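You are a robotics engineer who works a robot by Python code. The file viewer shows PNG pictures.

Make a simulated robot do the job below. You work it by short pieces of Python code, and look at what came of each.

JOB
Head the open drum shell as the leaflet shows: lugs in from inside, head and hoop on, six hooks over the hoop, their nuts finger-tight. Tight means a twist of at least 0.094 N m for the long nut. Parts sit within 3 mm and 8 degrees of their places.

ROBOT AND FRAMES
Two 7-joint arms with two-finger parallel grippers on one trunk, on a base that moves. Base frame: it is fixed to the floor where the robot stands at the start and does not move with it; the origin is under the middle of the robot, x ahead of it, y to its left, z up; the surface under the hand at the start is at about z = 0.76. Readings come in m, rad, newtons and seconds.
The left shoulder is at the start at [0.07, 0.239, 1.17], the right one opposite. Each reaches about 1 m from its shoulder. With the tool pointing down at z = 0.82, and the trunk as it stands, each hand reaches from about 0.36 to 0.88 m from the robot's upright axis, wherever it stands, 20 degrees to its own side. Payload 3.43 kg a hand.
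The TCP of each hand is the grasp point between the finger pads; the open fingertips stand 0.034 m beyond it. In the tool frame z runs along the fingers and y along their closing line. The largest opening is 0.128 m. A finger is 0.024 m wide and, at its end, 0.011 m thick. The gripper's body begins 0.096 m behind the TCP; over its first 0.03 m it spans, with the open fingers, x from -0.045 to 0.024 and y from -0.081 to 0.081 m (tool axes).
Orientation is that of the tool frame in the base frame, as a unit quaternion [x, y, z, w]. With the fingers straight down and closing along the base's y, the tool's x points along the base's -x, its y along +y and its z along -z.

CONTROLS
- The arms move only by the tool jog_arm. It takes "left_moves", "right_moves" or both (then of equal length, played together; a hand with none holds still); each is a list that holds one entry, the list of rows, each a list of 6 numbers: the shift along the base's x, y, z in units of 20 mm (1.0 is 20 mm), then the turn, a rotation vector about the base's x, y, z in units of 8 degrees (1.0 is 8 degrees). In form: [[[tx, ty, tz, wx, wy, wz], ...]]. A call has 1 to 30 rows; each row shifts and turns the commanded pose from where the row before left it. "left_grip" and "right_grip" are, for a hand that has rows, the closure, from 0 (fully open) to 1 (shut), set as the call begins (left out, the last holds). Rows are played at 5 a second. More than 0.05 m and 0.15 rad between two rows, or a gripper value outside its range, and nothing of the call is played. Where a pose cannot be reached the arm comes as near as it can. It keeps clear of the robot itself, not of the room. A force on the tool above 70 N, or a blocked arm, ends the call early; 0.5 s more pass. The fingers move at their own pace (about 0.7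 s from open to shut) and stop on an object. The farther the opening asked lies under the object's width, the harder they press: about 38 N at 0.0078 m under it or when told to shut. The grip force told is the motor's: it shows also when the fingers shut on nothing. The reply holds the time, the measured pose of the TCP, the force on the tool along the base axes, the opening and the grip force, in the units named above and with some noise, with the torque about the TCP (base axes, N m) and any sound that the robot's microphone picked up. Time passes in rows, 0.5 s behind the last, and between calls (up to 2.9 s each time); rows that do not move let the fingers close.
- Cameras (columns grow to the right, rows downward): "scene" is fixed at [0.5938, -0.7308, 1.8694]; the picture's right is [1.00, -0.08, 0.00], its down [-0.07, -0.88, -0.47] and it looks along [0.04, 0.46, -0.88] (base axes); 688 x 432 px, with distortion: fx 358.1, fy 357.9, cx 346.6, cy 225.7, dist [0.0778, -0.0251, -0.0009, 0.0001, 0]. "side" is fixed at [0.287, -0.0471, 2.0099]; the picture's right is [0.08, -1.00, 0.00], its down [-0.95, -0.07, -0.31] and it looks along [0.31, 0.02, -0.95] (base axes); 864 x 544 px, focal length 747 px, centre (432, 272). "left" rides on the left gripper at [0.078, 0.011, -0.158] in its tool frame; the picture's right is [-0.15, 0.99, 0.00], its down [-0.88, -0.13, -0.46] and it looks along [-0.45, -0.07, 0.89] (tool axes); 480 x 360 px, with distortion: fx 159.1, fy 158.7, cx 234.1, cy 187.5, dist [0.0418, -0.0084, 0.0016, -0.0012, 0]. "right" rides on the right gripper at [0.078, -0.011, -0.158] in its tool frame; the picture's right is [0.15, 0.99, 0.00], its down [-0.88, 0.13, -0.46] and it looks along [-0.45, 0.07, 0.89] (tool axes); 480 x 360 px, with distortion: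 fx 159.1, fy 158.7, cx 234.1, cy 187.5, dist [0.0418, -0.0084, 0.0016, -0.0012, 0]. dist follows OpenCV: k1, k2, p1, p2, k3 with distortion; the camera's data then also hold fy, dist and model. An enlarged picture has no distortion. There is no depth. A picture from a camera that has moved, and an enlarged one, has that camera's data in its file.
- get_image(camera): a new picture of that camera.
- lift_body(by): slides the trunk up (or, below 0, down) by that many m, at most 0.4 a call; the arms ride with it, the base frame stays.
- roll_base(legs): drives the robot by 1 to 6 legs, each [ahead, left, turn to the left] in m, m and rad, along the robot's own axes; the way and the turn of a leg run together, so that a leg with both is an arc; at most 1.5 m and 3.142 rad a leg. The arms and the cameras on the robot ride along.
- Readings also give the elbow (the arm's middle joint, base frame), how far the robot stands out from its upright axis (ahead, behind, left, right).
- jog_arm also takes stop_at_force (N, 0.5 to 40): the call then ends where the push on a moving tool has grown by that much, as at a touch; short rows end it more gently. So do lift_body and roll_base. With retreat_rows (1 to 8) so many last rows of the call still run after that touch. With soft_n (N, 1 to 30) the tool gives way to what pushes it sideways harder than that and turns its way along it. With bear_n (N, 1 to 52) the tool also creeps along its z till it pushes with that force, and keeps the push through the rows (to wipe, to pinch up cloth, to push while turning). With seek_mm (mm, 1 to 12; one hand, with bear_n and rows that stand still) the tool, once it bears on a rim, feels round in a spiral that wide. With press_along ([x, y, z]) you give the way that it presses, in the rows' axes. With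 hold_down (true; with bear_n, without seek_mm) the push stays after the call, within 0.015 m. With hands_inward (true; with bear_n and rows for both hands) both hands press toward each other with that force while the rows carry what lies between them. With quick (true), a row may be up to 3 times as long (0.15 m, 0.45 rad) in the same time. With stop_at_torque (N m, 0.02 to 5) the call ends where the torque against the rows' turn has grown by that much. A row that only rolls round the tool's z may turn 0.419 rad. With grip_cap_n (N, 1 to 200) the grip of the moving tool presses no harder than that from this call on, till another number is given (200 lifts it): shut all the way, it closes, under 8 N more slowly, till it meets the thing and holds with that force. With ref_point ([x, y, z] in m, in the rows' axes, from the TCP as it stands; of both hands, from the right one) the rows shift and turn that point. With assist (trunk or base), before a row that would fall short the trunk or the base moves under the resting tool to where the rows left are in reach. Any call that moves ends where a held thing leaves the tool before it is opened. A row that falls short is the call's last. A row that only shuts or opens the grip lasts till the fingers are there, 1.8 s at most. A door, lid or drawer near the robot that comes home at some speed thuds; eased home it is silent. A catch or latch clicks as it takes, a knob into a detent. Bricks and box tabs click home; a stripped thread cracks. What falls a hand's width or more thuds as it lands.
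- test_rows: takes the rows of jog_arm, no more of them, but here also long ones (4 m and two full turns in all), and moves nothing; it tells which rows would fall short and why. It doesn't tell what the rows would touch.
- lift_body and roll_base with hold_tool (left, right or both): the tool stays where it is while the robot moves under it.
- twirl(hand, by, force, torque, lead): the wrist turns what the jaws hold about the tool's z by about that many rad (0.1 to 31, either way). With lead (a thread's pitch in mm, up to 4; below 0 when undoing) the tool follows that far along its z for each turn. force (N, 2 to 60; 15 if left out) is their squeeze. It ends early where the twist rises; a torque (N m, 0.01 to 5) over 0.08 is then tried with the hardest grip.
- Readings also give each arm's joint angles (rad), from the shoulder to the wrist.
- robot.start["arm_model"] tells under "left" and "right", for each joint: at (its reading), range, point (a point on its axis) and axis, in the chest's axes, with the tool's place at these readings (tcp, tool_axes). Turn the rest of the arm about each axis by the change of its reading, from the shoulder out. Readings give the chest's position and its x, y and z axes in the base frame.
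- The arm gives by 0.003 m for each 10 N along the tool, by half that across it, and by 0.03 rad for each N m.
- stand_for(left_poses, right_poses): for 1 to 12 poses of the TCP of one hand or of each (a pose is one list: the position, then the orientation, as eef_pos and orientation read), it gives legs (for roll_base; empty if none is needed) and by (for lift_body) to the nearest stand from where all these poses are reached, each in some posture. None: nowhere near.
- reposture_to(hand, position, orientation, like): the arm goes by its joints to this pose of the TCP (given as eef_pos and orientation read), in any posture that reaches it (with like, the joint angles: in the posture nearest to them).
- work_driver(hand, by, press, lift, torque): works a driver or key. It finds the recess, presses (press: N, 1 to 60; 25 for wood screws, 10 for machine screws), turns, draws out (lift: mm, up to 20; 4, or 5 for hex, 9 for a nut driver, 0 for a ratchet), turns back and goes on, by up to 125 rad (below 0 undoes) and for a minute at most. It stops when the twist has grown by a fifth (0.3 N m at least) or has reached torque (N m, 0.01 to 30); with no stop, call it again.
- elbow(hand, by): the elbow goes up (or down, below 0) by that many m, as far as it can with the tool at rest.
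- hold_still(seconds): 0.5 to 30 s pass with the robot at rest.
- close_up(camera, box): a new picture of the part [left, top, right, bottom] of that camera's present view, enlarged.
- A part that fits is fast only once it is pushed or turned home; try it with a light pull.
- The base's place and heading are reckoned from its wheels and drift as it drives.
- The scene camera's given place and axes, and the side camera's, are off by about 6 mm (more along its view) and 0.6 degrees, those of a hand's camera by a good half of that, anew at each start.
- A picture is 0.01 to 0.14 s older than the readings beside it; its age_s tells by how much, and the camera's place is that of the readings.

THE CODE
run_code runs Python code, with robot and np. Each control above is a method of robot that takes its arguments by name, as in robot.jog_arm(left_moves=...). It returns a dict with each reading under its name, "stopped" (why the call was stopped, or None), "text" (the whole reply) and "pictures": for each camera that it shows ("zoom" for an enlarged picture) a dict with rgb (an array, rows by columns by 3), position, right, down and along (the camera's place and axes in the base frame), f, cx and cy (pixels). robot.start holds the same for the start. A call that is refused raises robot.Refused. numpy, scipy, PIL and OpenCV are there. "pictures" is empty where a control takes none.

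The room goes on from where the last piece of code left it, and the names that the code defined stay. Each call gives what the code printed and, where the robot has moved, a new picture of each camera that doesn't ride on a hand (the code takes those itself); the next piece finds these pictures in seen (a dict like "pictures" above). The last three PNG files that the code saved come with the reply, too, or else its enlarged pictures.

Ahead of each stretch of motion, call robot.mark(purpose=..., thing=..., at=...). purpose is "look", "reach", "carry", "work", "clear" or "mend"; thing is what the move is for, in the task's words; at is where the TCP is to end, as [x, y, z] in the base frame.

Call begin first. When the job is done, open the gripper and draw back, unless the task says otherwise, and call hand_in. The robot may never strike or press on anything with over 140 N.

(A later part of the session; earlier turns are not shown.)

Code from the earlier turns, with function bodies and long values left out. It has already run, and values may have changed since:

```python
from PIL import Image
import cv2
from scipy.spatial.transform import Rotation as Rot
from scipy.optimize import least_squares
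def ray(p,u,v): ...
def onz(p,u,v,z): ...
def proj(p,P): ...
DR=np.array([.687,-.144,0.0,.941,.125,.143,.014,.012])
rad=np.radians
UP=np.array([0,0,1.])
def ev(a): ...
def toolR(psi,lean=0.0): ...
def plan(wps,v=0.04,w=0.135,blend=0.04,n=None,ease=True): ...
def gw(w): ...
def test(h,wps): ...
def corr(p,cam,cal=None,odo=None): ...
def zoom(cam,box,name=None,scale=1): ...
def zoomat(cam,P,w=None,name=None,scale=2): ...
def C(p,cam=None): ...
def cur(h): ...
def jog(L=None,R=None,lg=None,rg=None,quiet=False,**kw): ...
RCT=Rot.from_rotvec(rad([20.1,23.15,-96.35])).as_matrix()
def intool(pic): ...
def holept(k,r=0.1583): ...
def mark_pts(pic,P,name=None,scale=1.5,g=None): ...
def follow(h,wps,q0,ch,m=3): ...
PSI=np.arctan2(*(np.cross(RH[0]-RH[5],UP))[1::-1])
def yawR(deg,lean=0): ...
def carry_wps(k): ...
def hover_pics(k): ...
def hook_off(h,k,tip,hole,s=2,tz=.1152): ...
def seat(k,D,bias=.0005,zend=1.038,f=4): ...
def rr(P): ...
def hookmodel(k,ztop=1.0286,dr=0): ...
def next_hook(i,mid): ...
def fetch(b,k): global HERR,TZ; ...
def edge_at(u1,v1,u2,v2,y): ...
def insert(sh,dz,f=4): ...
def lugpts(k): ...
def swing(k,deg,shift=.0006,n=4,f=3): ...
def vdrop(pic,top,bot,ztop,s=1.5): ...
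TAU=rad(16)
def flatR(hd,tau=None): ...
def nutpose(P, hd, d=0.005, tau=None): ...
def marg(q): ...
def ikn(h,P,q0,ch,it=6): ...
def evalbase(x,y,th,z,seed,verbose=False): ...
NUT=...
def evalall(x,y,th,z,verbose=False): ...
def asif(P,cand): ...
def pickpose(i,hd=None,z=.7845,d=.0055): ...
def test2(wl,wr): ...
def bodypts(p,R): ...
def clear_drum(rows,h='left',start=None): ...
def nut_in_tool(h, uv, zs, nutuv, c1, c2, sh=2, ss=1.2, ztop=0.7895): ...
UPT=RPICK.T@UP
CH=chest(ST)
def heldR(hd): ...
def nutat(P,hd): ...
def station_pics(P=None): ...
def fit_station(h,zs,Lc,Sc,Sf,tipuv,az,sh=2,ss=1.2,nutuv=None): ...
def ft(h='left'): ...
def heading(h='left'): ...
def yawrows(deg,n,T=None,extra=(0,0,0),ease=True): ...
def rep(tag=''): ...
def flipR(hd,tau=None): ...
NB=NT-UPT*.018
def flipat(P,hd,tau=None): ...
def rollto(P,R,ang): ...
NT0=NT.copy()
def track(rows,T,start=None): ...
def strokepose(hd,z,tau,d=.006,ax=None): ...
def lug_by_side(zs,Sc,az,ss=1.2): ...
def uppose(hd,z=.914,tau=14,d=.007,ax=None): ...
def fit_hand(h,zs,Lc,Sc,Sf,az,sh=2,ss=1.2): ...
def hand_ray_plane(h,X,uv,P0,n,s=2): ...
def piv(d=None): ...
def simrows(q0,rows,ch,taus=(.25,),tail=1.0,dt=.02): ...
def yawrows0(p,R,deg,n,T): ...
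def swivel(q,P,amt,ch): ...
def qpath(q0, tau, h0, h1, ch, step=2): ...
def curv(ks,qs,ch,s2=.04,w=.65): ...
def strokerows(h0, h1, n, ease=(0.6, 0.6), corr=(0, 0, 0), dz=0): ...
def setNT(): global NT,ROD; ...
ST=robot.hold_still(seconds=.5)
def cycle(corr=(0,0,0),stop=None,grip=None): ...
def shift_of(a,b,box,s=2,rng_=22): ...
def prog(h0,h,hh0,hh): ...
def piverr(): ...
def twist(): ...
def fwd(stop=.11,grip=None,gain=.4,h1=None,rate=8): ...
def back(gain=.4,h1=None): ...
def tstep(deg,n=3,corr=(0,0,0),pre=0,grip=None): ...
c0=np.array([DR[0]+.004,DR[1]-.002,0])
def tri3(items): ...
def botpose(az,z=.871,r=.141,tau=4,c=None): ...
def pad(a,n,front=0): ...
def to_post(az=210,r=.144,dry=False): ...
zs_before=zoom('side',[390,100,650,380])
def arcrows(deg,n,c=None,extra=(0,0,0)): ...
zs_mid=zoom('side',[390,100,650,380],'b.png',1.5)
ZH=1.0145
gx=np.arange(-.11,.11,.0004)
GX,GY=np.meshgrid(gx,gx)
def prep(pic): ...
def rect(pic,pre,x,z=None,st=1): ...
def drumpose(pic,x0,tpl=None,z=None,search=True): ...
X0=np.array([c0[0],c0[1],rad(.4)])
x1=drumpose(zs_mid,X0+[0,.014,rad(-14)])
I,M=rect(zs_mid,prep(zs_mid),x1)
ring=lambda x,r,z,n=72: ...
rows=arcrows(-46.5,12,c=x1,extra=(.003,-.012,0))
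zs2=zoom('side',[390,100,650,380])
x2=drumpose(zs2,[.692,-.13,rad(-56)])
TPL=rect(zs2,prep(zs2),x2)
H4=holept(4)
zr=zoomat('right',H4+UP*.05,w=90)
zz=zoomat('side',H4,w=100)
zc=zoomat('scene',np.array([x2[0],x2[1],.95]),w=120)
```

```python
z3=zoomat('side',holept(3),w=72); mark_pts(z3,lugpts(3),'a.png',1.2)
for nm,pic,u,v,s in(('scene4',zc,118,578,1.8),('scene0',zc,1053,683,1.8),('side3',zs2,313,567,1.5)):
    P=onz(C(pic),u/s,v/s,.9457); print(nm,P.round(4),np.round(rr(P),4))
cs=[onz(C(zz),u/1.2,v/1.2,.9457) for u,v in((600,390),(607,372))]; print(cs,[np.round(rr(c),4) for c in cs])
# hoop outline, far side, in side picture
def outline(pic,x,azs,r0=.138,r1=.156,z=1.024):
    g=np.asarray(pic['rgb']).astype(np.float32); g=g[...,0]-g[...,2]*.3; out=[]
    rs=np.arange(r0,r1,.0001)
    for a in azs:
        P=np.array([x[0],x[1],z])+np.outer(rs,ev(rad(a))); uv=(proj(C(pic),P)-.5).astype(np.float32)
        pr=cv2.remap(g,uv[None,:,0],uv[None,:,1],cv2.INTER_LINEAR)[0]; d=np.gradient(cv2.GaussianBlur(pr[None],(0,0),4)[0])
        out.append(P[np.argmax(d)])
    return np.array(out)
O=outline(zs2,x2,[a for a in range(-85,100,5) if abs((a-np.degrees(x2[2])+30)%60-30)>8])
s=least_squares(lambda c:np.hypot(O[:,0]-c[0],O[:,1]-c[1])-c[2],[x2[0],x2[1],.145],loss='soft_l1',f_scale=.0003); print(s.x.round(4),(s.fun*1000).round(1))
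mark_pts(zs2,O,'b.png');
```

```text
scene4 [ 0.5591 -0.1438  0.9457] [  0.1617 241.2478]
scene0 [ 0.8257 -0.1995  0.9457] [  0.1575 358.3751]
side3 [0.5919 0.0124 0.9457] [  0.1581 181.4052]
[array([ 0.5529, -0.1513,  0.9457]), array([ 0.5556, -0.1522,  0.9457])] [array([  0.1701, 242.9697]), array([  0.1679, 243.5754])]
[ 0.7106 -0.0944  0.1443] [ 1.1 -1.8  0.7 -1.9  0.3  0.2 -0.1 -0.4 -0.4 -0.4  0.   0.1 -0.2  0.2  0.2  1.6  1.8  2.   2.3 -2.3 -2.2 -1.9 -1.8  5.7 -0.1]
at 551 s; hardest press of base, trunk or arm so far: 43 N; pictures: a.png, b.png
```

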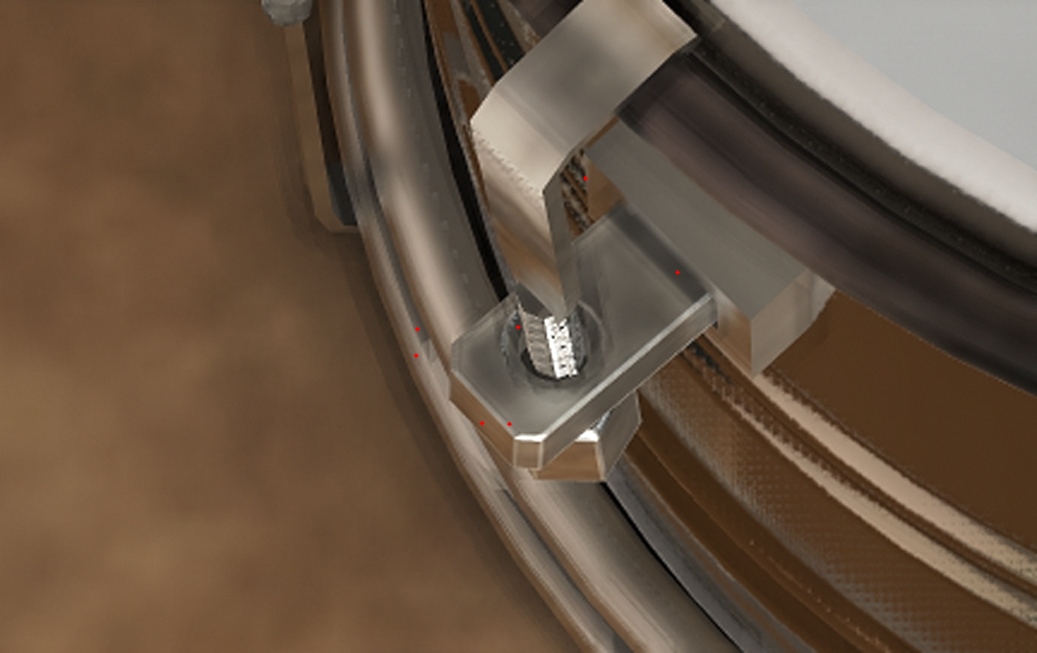

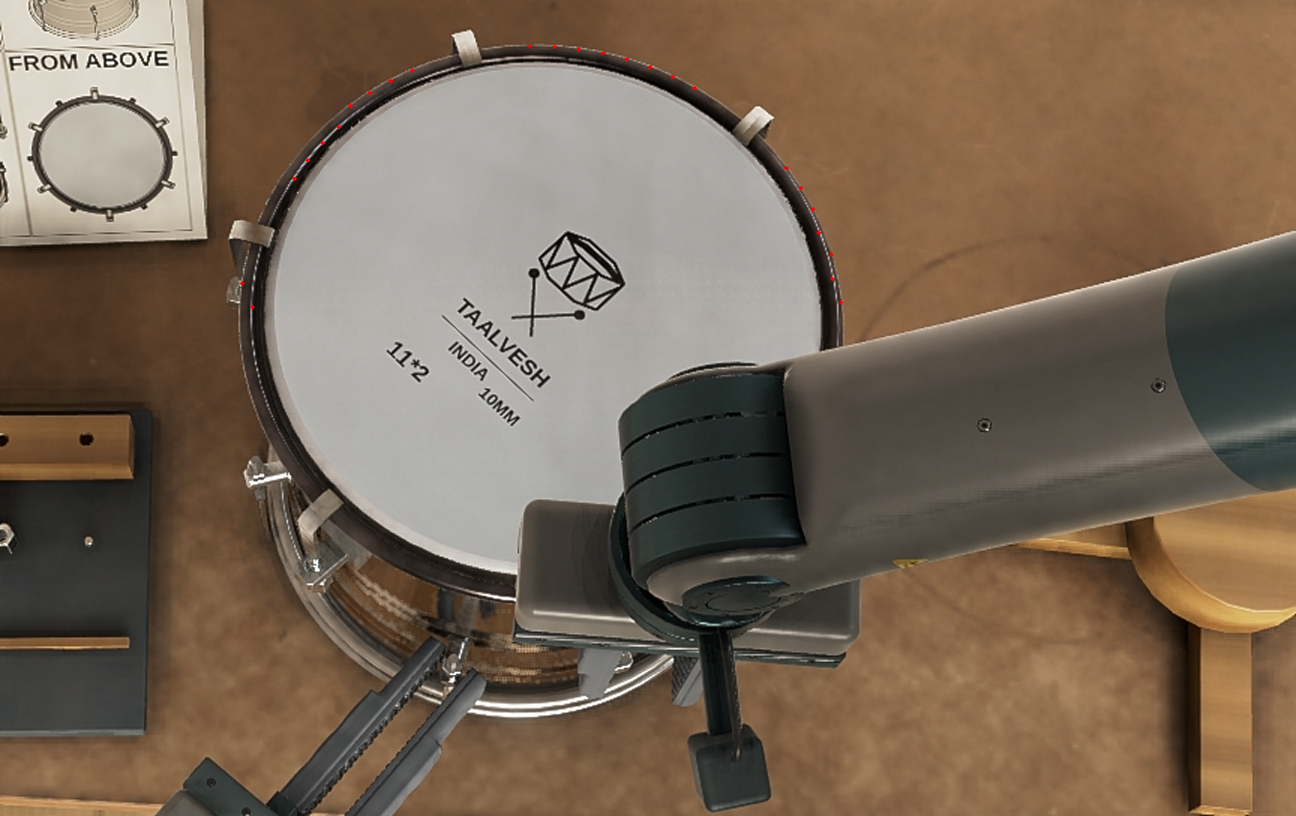

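```python
DR[:3]=[.7108,-.0935,rad(-41.8)]
print(TAU,np.degrees(TAU),NB,UPT,NT0)
B=onz(C(zr),473/2,405/2,1.024); Hh=onz(C(zr),469/2,217/2,.9457); Ti=onz(C(zr),494/2,526/2,1.027); print('bend',B.round(4),'hole',Hh.round(4),'claw tip',Ti.round(4))
AZ=198.2; out=ev(rad(AZ)); t=np.cross(UP,out); print('bend-hole r,t',(B-Hh)@out,(B-Hh)@t,'tip-bend',(Ti-B)@out,(Ti-B)@t)
HOLD=(np.r_[(Hh+out*.007)[:2],1.04],toolR(rad(AZ-180))); print(HOLD[0])
q=np.array(ST['left_joint angles']); p,R=cur('left')
hp=pickpose(4); hp=(hp[0]+UP*.010,hp[1])
wl=[(p-R[:,2]*.04,R),nutpose([.53,.07,.86],rad(10),0,rad(8)),(hp[0]-hp[1][:,2]*.03+UP*.02,hp[1]),hp]
w,o=follow('left',wl,q,CH,m=6); print(w)
for qq,e,el in o: print(qq.round(2),round(e,4),el.round(3))
a=plan([(p,R)]+wl,v=.035,blend=.03); print(len(a),clear_drum(a[3:],start=(p+a[:3,:3].sum(0)*.02,R)))
print(robot.test_rows(left_moves=[a.tolist()])['text'])
zn=zoomat('side',NUT[4],w=72); mark_pts(zn,np.array([NUT[4]]),'a.png',1.2);
```

```text
0.2792526803190927 16.0 [-0.013   0.0003  0.0333] [ 0.961   0.0003 -0.2765] [0.0043 0.0003 0.0283]
bend [ 0.5548 -0.1417  1.024 ] hole [ 0.5571 -0.1412  0.9457] claw tip [ 0.5727 -0.136   1.027 ]
bend-hole r,t 0.0024192912608629854 -0.0002773121326138944 tip-bend -0.01884942187452225 0.00021250234103167352
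[ 0.5505 -0.1434  1.04  ]
0.00017917053687805285
[ 0.64  0.92 -1.66  1.45 -2.2  -0.76 -0.  ] 0.0 [0.126 0.217 1.154]
[ 0.24  0.86 -1.18  1.68 -1.22 -0.91 -0.98] 0.0 [0.045 0.185 1.096]
[ 0.42  0.66 -1.06  1.33 -0.76 -0.96 -1.2 ] 0.0 [0.136 0.136 1.066]
[ 0.47  0.58 -1.07  1.12 -0.83 -0.86 -1.1 ] 0.0002 [0.162 0.115 1.059]
15 (np.float64(0.027), np.float64(0.784))
every row is in reach
at 551 s; hardest press of base, trunk or arm so far: 43 N; pictures: scene, side, a.png
```

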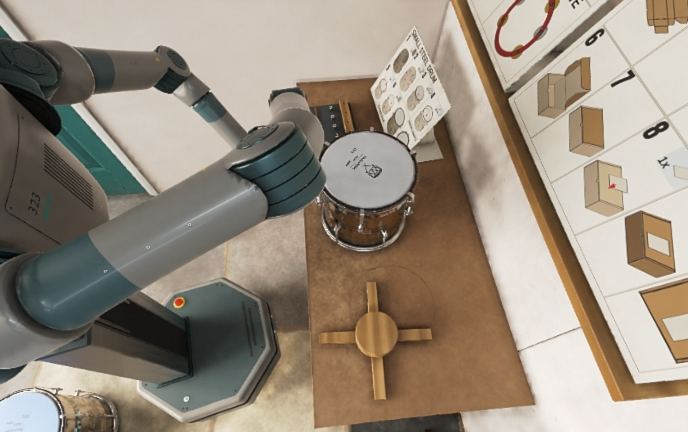

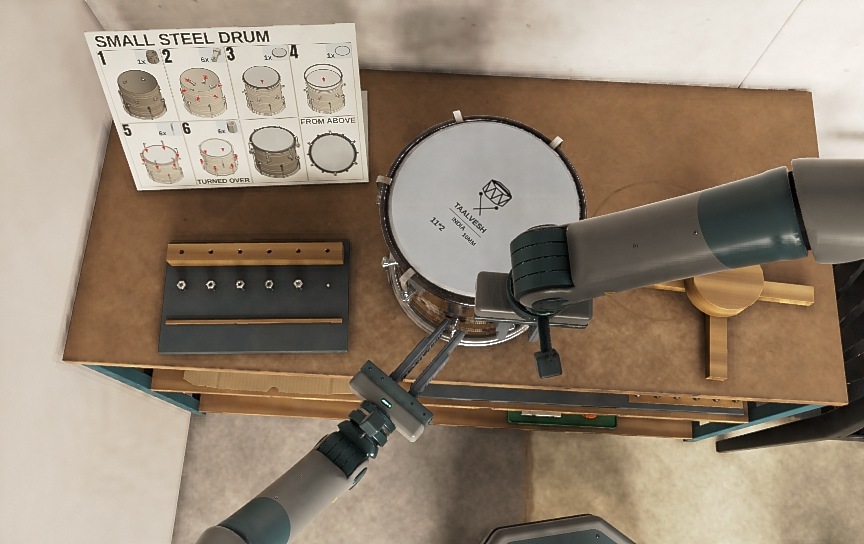

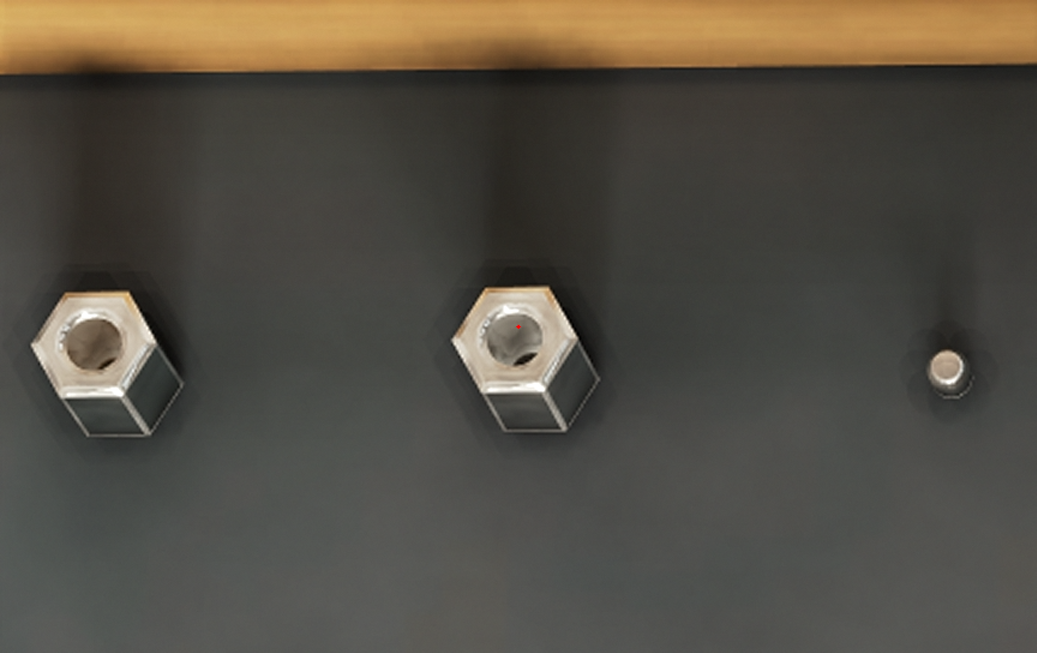

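```python
NUT[4]=onz(C(zn),514/1.2,339/1.2,.7895); NUT[3]=onz(C(zn),94/1.2,343/1.2,.7895); print(NUT[4],NUT[3])
hp=pickpose(4); hp=(hp[0]+UP*.010,hp[1]); p,R=cur('left'); pr,Rr=cur('right')
wl=[(p-R[:,2]*.04,R),nutpose([.53,.07,.86],rad(10),0,rad(8)),(hp[0]-hp[1][:,2]*.03+UP*.02,hp[1]),hp]
a=plan([(p,R)]+wl,v=.035,blend=.03); n=len(a)+1
b=plan([(pr,Rr),(HOLD[0]+UP*.036,HOLD[1]),HOLD],blend=.012,n=n-4)
robot.mark(purpose='reach',thing='nut',at=hp[0].tolist())
jog(pad(a,n,1),pad(b,n,4),gw(.026),gw(.03))
zl=zoom('left',[205,150,265,195],'a.png',2)
zs=zoomat('side',NUT[4],w=72,name='b.png',scale=1.2)
zr=zoom('right',[190,140,290,215],'c.png',2)
```

```text
[0.6415 0.2053 0.7895] [0.6371 0.255  0.7895]
left [0.6206 0.1832 0.8017] F [-0.5, 0.4, -0.1] T [-0.02, 0.0, -0.01] w 0.0259 0.1 q [ 0.46  0.6  -1.07  1.16 -0.84 -0.87 -1.1 ]
right [ 0.5511 -0.1457  1.0372] F [0.4, -1.2, -0.4] T [0.0, -0.01, -0.01] w 0.0304 0.1 q [ 1.74 -0.08 -2.13  1.46 -1.31  1.02 -1.8 ]
t 556.0 stop None ["left joints allow a turn about the tool's z of: [2.618, -6.283]", "right joints allow a turn about the tool's z of: [5.061, -1.222]", 'hardest press of base, trunk or arm so far: 43 N', 'stops so far: 1']
at 556 s; hardest press of base, trunk or arm so far: 43 N; pictures: scene, side, a.png, b.png, c.png
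```

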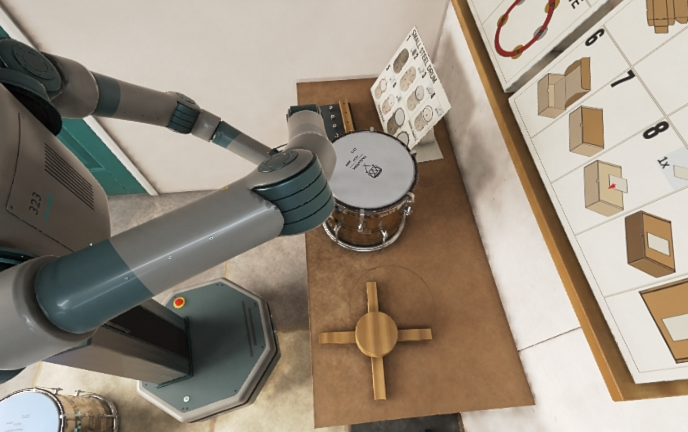

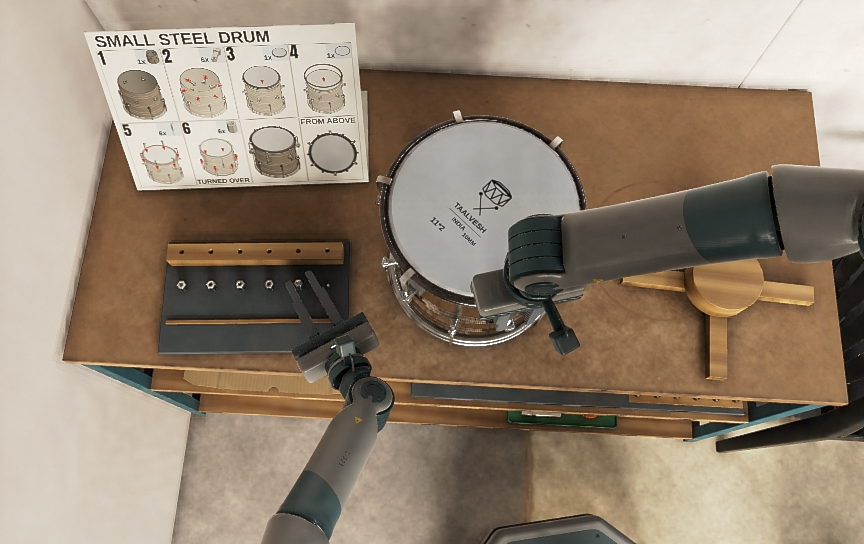

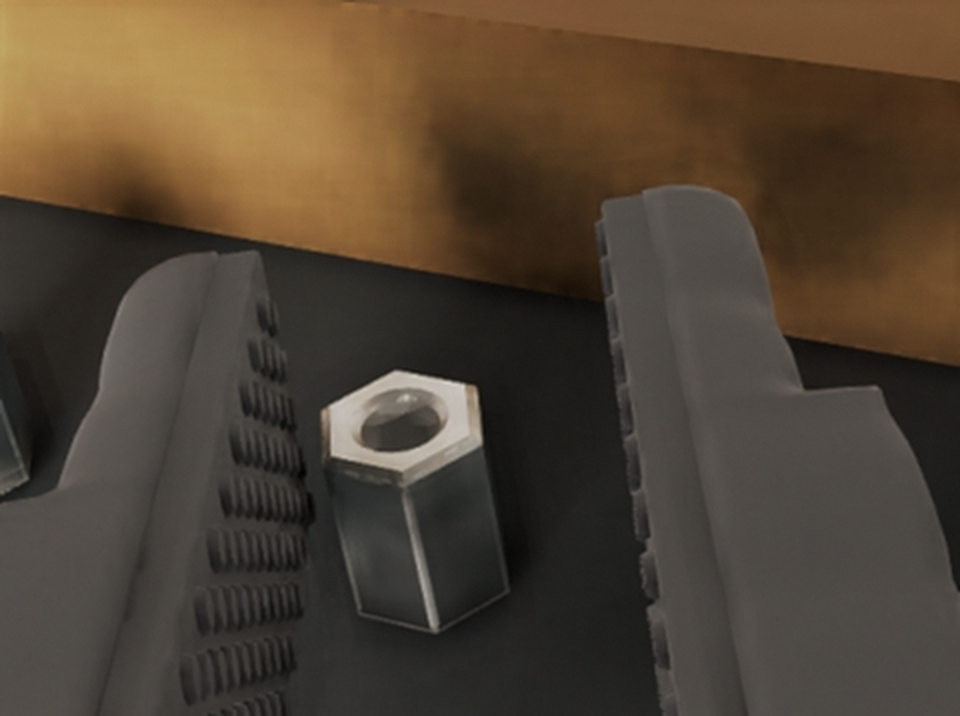

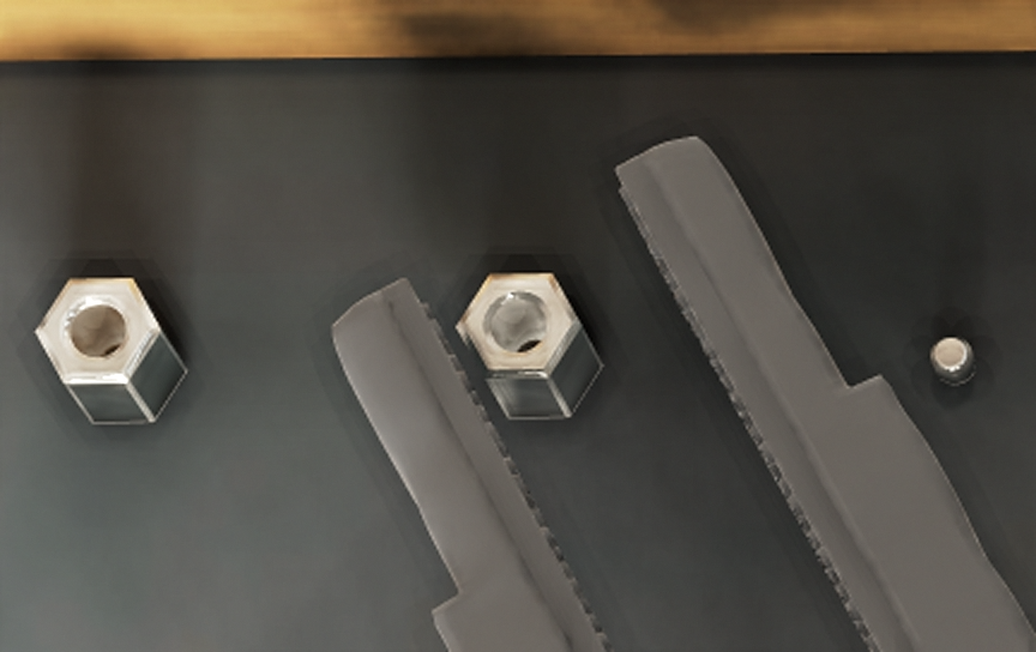

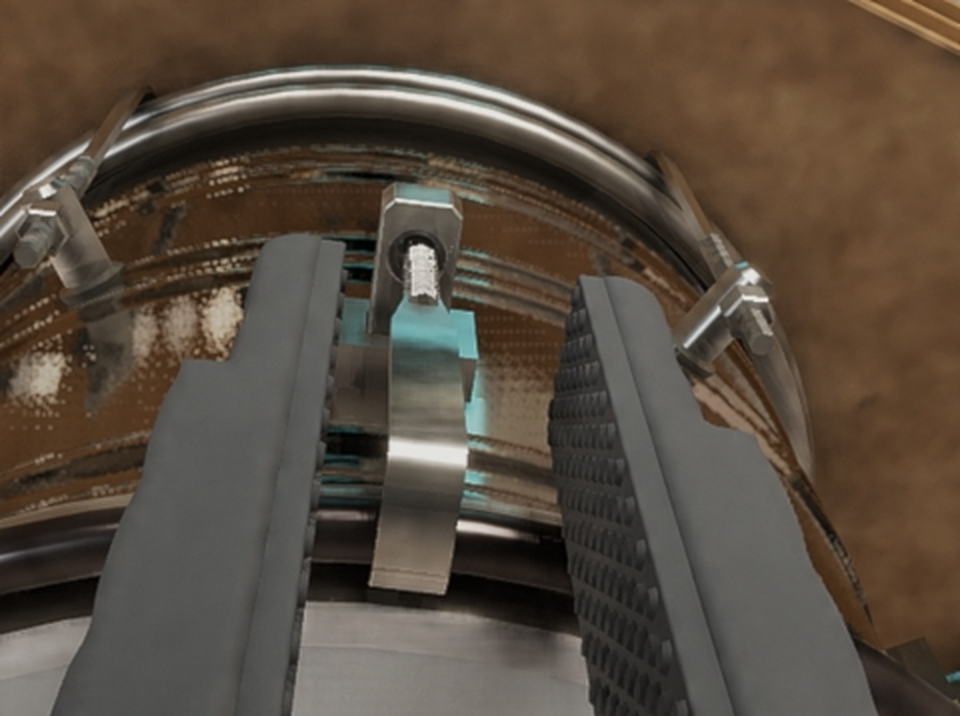

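```python
xL,N,T=nut_in_tool(zl,(402,420),zs,(518,324),(404,279),(616,168))
RCTR=RCT*[1,-1,1]; RCTR[0]*=-1; print(RCTR.round(2))
def intoolR(pic):
    q=dict(pic); q['right'],q['down'],q['along']=RCTR; q['position']=np.array([0.0767,-0.0109,-0.1595]); q['ep']=0
    return corr(q,'right')
w=ST['right_gripper_width']; ir=intoolR(zr)
print(proj(ir,np.array([[.0117,s*(w/2+.0005),.034] for s in(-1,1)]))*2)
pr,Rr=cur('right')
def rtool(uv,zw,pic=None,pz=None):
    o,d=ray(intoolR(zr if pic is None else pic),uv[0]/2,uv[1]/2); zt=(cur('right')[0][2] if pz is None else pz)-zw; return o+d*(zt-o[2])/d[2]
for nm,uv,z in(('hole',(417,258),.9457),('bend',(428,456),1.024),('tip',(407,591),1.027),('neck',(423,303),.965)):
    print(nm,(rtool(uv,z)*1000).round(1))
print(np.degrees(Rot.from_matrix(Rr@HOLD[1].T).as_rotvec()))
zs3=zoom('side',[390,100,650,380]); x3=drumpose(zs3,x2,search=False)
```

```text
tcp err [-0.0003 -0.0009 -0.0001] res mm [ 0.15  0.04 -0.6   0.33 -0.39  0.12] nut top in tool [-0.0035 -0.0045  0.0316] low corner z 0.7809 tilt 16.14 roll -0.39
[[ 0.15  0.99  0.  ]
 [-0.88  0.13 -0.46]
 [-0.45  0.07  0.89]]
[[335.5479 240.2438]
 [568.9487 271.9834]]
hole [-9.6 -1.7 91.5]
bend [-7.8 -0.7 13.2]
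tip [-26.2  -0.8  10.2]
neck [-10.2  -0.7  72.2]
[ 0.5476  0.2039 -0.4639]
drum [ 0.7118 -0.0907] deg -42.09 corr 0.98
at 556 s; hardest press of base, trunk or arm so far: 43 N; pictures: 1009_zoom.png
```

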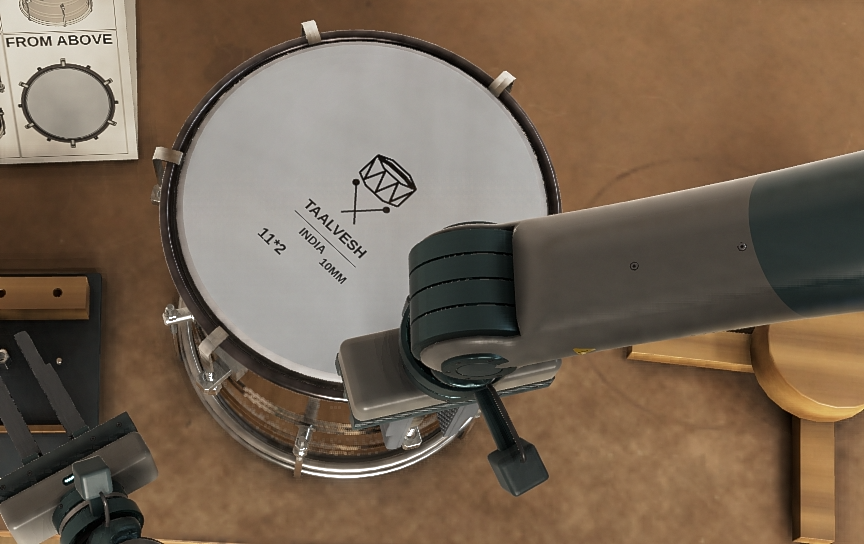

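```python
def row(d,w=(0,0,0)): return np.r_[np.asarray(d)/.02,np.asarray(w)/rad(8)]
pl,Rl=cur('left'); pr,Rr=cur('right')
dl=Rl@(T-NT0*[1,0,1]); dr=Rr@[-.0022,-.0023,0]
print(dl,dr)
robot.mark(purpose='reach',thing='nut',at=(pl+dl).tolist())
jog([row(dl*.6),row(dl*.4)],[row(dr*.6),row(dr*.4)])
zl=zoom('left',[205,150,265,195],'a.png',2)
zs=zoomat('side',NUT[4],w=72,name='b.png',scale=1.2)
zr=zoom('right',[190,140,290,215],'c.png',2)
```

```text
[-0.0018  0.0043 -0.0084] [ 0.0028 -0.0015 -0.    ]
left [0.6179 0.1884 0.794 ] F [-0.4, 0.1, 0.3] T [-0.01, 0.03, 0.01] w 0.0259 0.1 q [ 0.46  0.59 -1.08  1.12 -0.87 -0.86 -1.07]
right [ 0.5539 -0.1473  1.0376] F [0.1, 0.0, -0.9] T [-0.01, 0.01, 0.0] w 0.0304 0.0 q [ 1.74 -0.08 -2.13  1.46 -1.31  1.03 -1.81]
t 556.7 stop None ["left joints allow a turn about the tool's z of: [2.618, -6.283]", "right joints allow a turn about the tool's z of: [5.061, -1.222]", 'hardest press of base, trunk or arm so far: 43 N', 'stops so far: 1']
at 557 s; hardest press of base, trunk or arm so far: 43 N; pictures: scene, side, a.png, b.png, c.png
```

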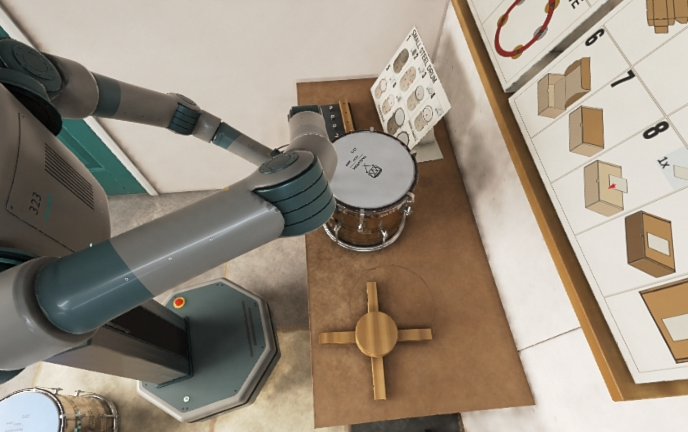

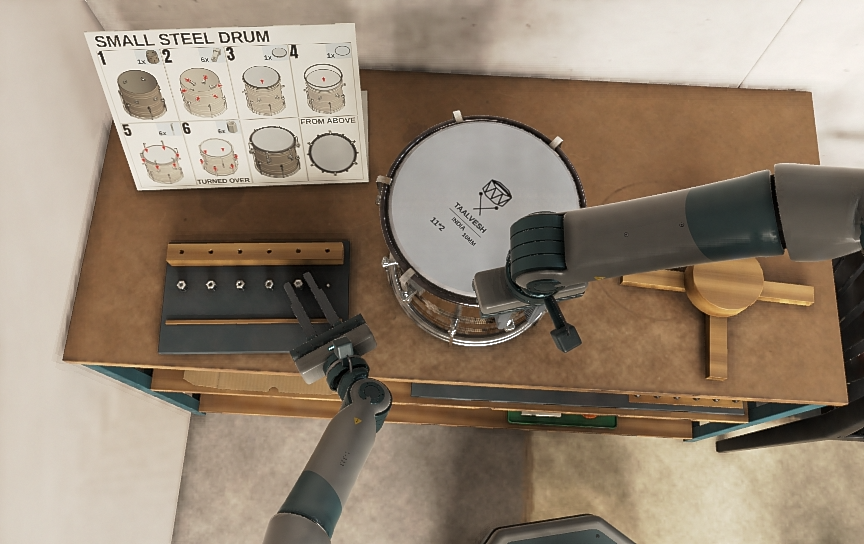

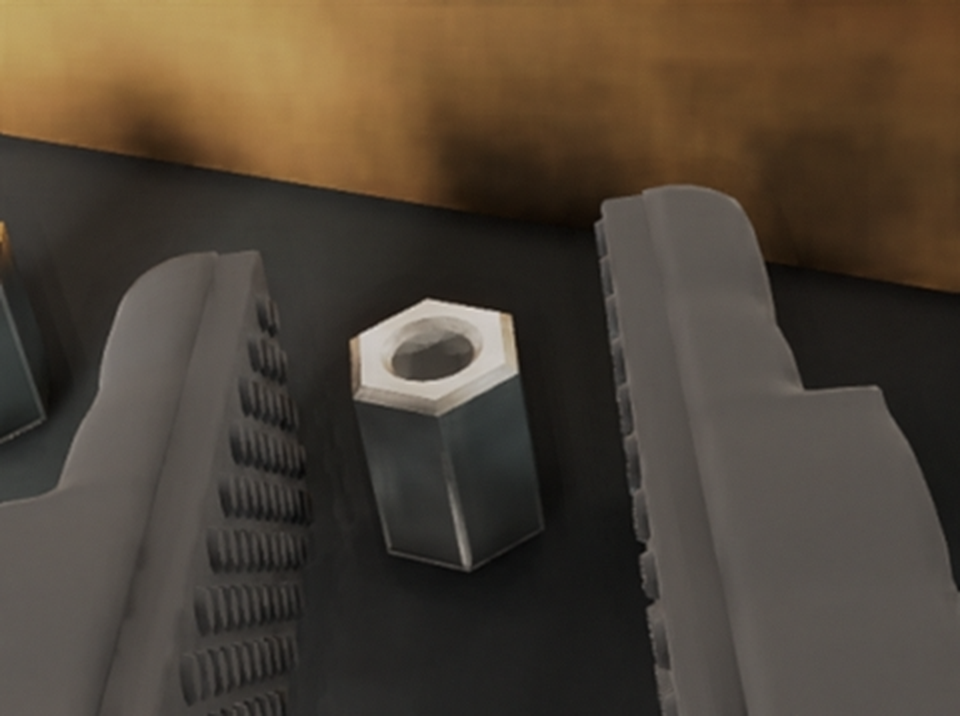

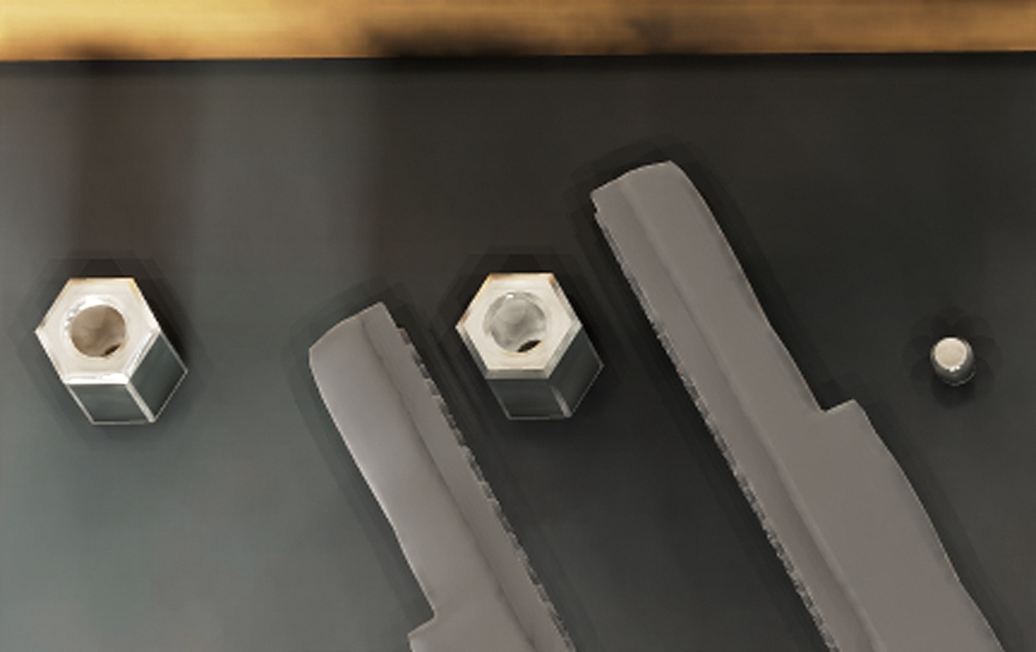

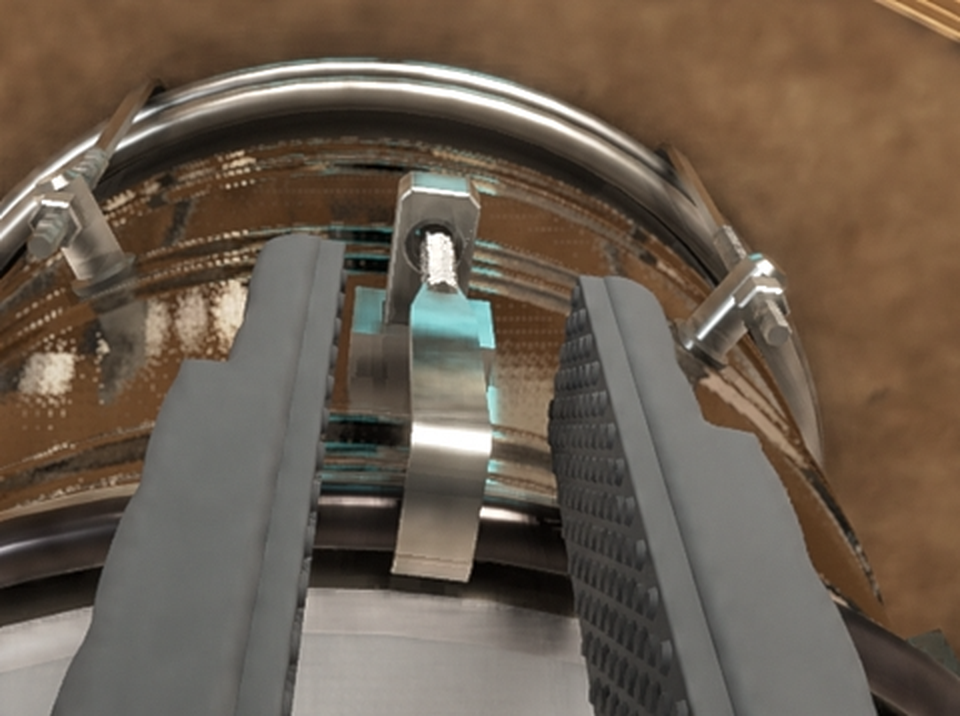

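```python
xL,N,T=nut_in_tool(zl,(433,349),zs,(518,324),(383,303),(592,192))
for nm,uv,z in(('hole',(434,248),.9457),('bend',(450,438),1.024),('tip',(430,578),1.027)): print(nm,(rtool(uv,z)*1000).round(1))
jog(np.zeros((2,6)),np.zeros((2,6)),gw(.0075),1.0)
print(ST['right_mean force'],ST['left_mean force'])
zl=zoom('left',[205,150,265,195],'a.png',2)
zs=zoomat('side',NUT[4],w=72,name='b.png',scale=1.2)
zr=zoom('right',[190,140,290,215],'c.png',2)
```

```text
tcp err [ 0.0016 -0.0021 -0.0003] res mm [ 0.01 -0.01 -0.52  0.38 -0.41  0.11] nut top in tool [ 0.0037 -0.0008  0.0279] low corner z 0.7731 tilt 16.03 roll -0.43
hole [-7.5  1.  91.9]
bend [-5.1  1.8 13.6]
tip [-24.    2.   10.6]
left [0.6174 0.1885 0.7936] F [-0.5, -0.2, 0.1] T [-0.04, -0.02, -0.01] w 0.0125 20.4 q [ 0.45  0.59 -1.08  1.12 -0.87 -0.85 -1.07]
right [ 0.5549 -0.1468  1.0377] F [-0.4, -0.5, 1.0] T [0.01, 0.04, -0.02] w 0.009 37.6 q [ 1.73 -0.08 -2.13  1.45 -1.31  1.03 -1.82]
t 557.6 stop None ["left joints allow a turn about the tool's z of: [2.618, -6.283]", "right joints allow a turn about the tool's z of: [5.061, -1.222]", 'hardest press of base, trunk or arm so far: 43 N', 'stops so far: 1']
[-0.3, -0.07, -0.05] [-0.11, 0.13, 0.37]
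at 558 s; hardest press of base, trunk or arm so far: 43 N; pictures: scene, side, a.png, b.png, c.png
```

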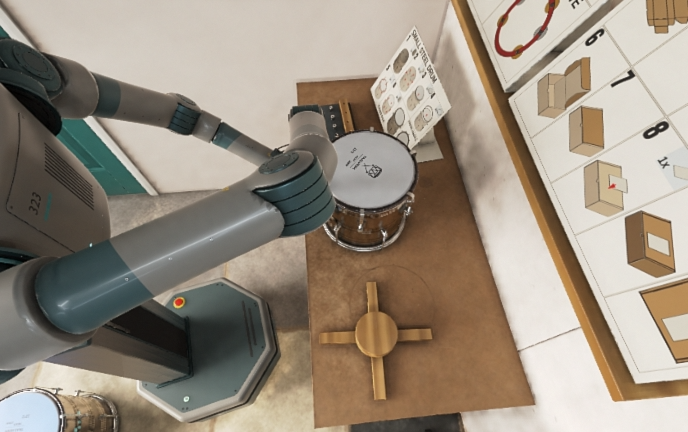

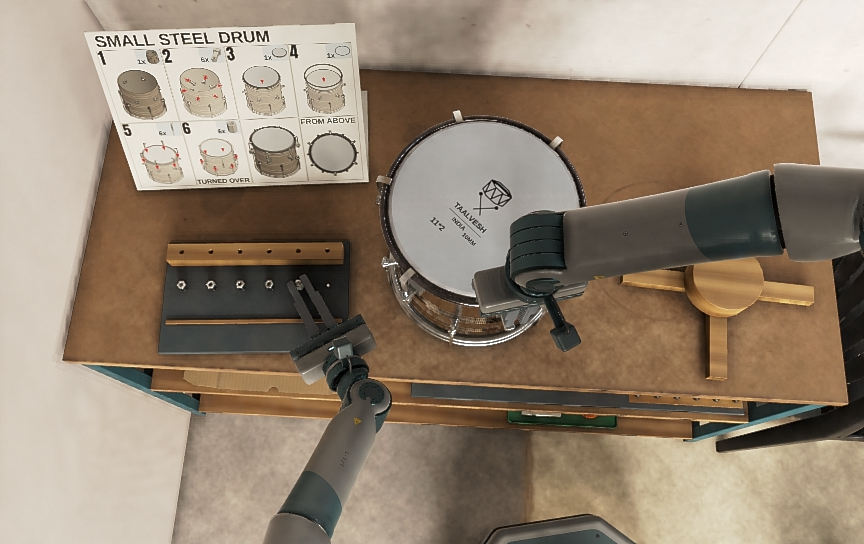

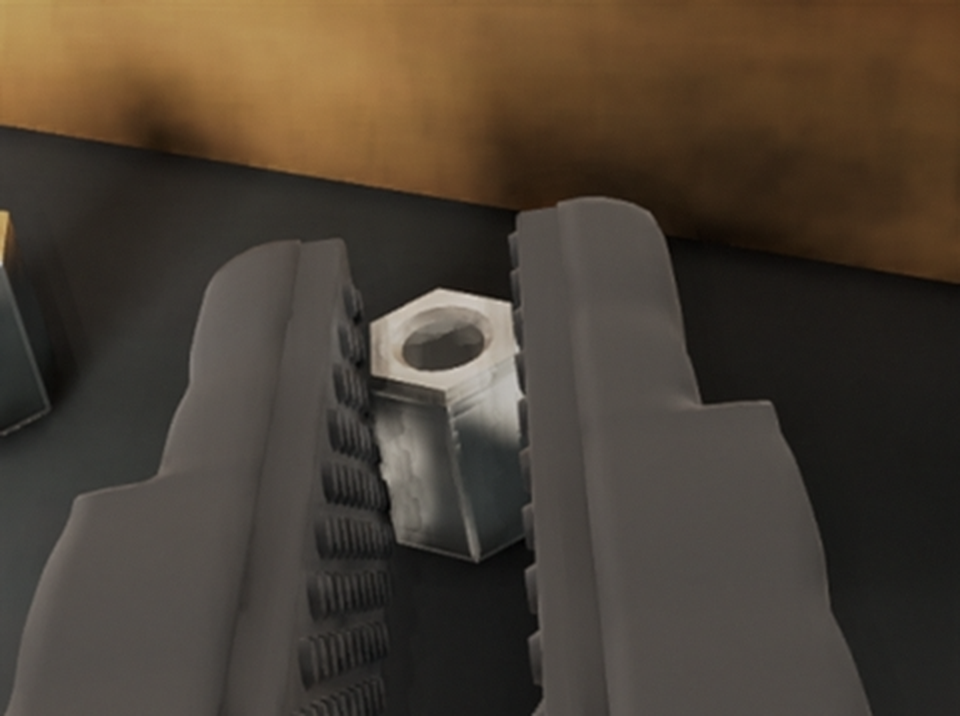

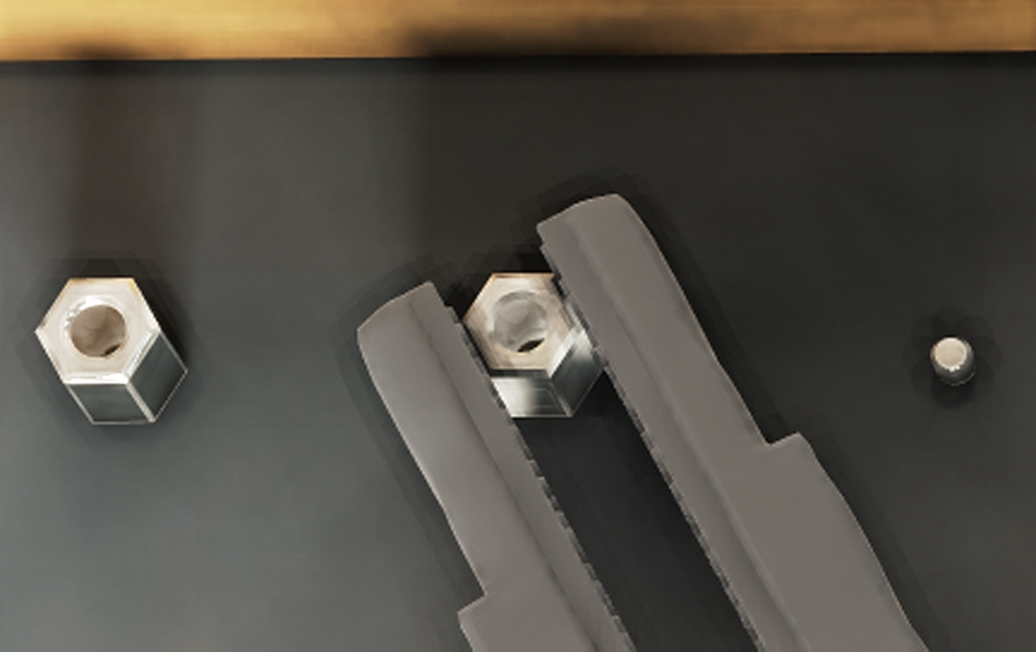

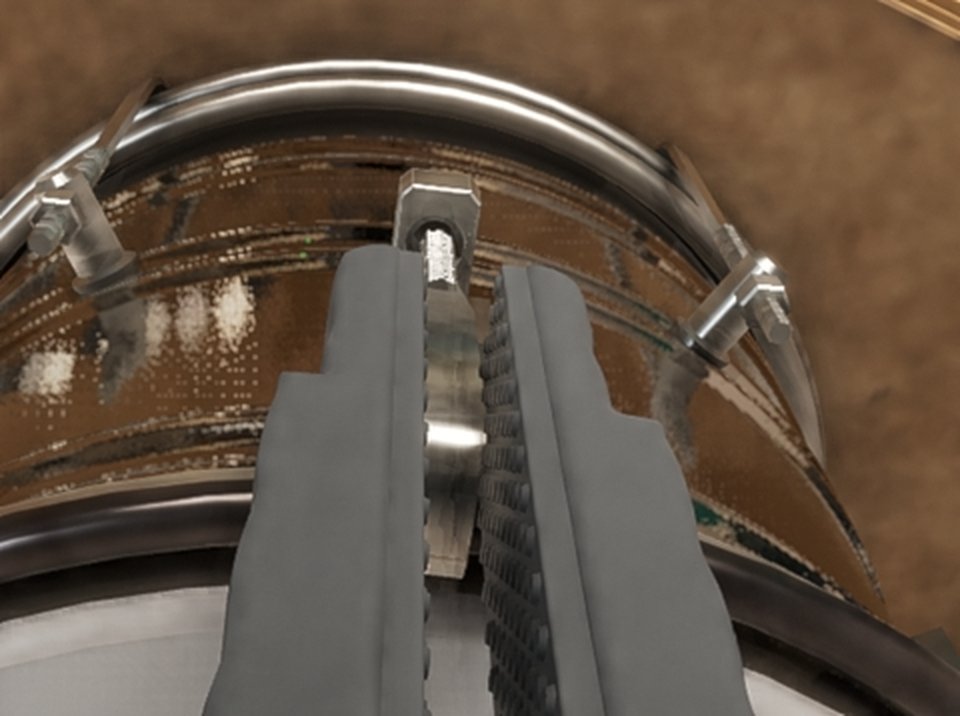

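```python
HOLD=(cur('right')[0].copy(),HOLD[1])
o,d=ray(intool(zl),446/2,338/2); NTOP=o+d*(.0039-o[0])/d[0]; print(NTOP)
Rl=cur('left')[1]; UPT=Rl.T@UP; NB=NTOP-UPT*.018; print(NB,UPT)
z4=zoomat('side',[.56,-.1436,.9457],w=72,name='a.png',scale=1.2)
AX=np.array([.560,-.1436,0])
def rollR(hd,tau,roll): return flatR(rad(hd),rad(tau))@Rot.from_rotvec([0,0,rad(roll)]).as_matrix()
def campts(p,R): return np.array([p+R@[x,y,z] for x in(.06,.105) for y in(-.012,.034) for z in(-.15,-.195)]+[p+R@[x,y,z] for x in(-.045,.024) for y in(-.081,.081) for z in(-.096,-.14)])
def table_clear(rows,start=None):
    p,R=start or cur('left'); o=[]
    for r in rows:
        p=p+r[:3]*.02; R=Rot.from_rotvec(r[3:]*rad(8)).as_matrix()@R; B=campts(p,R)
        e=.50-(B[:,1]+.147)*np.tan(PSI)-B[:,0]; h=B[:,2]-np.where(B[:,1]>.10,.777,.76)
        o.append(np.where((e<0)&(h<0),np.maximum(e,h),np.hypot(np.maximum(e,0),np.maximum(h,0))).min())
    return np.array(o).round(3)
def carry_wps(hd=-25):
    p,R=cur('left'); Hv=flipat(AX+UP*.9155,rad(hd))
    return [(p+UP*.022,R),(np.array([.53,p[1]*.62,.885]),rollR(20,8,-35)),(np.array([.475,p[1]*.15-.03,.905]),rollR(-5,-4,-115)),(Hv[0]-ev(rad(hd))*.04,Hv[1]),Hv]
wl=carry_wps(); q=np.array(ST['left_joint angles'])
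w,o=follow('left',wl,q,CH,m=8); print(w)
for qq,e,el in o: print(qq.round(2),round(e,4),el.round(3))
a=plan([cur('left')]+wl,v=.03,blend=.015); print(len(a),clear_drum(a[:-4]),table_clear(a))
for hd in(-25,0,20,40,53): print(hd,table_clear([np.zeros(6)],flipat(AX+UP*.93,rad(hd))),end=' ')
print(test('left',wl+[flipat(AX+UP*.93,rad(h)) for h in(-25,0,25,53)]))
```

```text
[0.0039 0.0006 0.0294]
[-0.0134  0.0007  0.0344] [ 0.961  -0.0064 -0.2765]
0.00027305984239408095
[ 0.46  0.62 -1.07  1.19 -0.81 -0.87 -1.13] 0.0 [0.155 0.127 1.067]
[ 0.18  0.81 -0.95  1.65 -1.08 -0.88 -0.52] 0.0 [0.044 0.168 1.08 ]
[ 0.05  0.82 -0.96  1.69 -1.8  -0.76  1.33] 0.0001 [0.    0.164 1.078]
[ 0.34  0.69 -1.37  1.42 -2.16 -1.    2.84] 0.0 [0.1   0.137 1.059]
[ 0.39  0.62 -1.37  1.36 -2.15 -0.96  2.85] 0.0 [0.126 0.119 1.051]
29 (np.float64(0.02), np.float64(0.787)) [0.011 0.023 0.027 0.037 0.051 0.065 0.072 0.085 0.089 0.093 0.097 0.103 0.109 0.11  0.111 0.113 0.114 0.117 0.119 0.12  0.123 0.117 0.106 0.096 0.09  0.085
 0.076 0.057 0.048]
-25 [0.049] 0 [0.081] 20 [0.077] 40 [0.052] 53 [0.028] every row is in reach
at 558 s; hardest press of base, trunk or arm so far: 43 N; pictures: scene, side, a.png
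```

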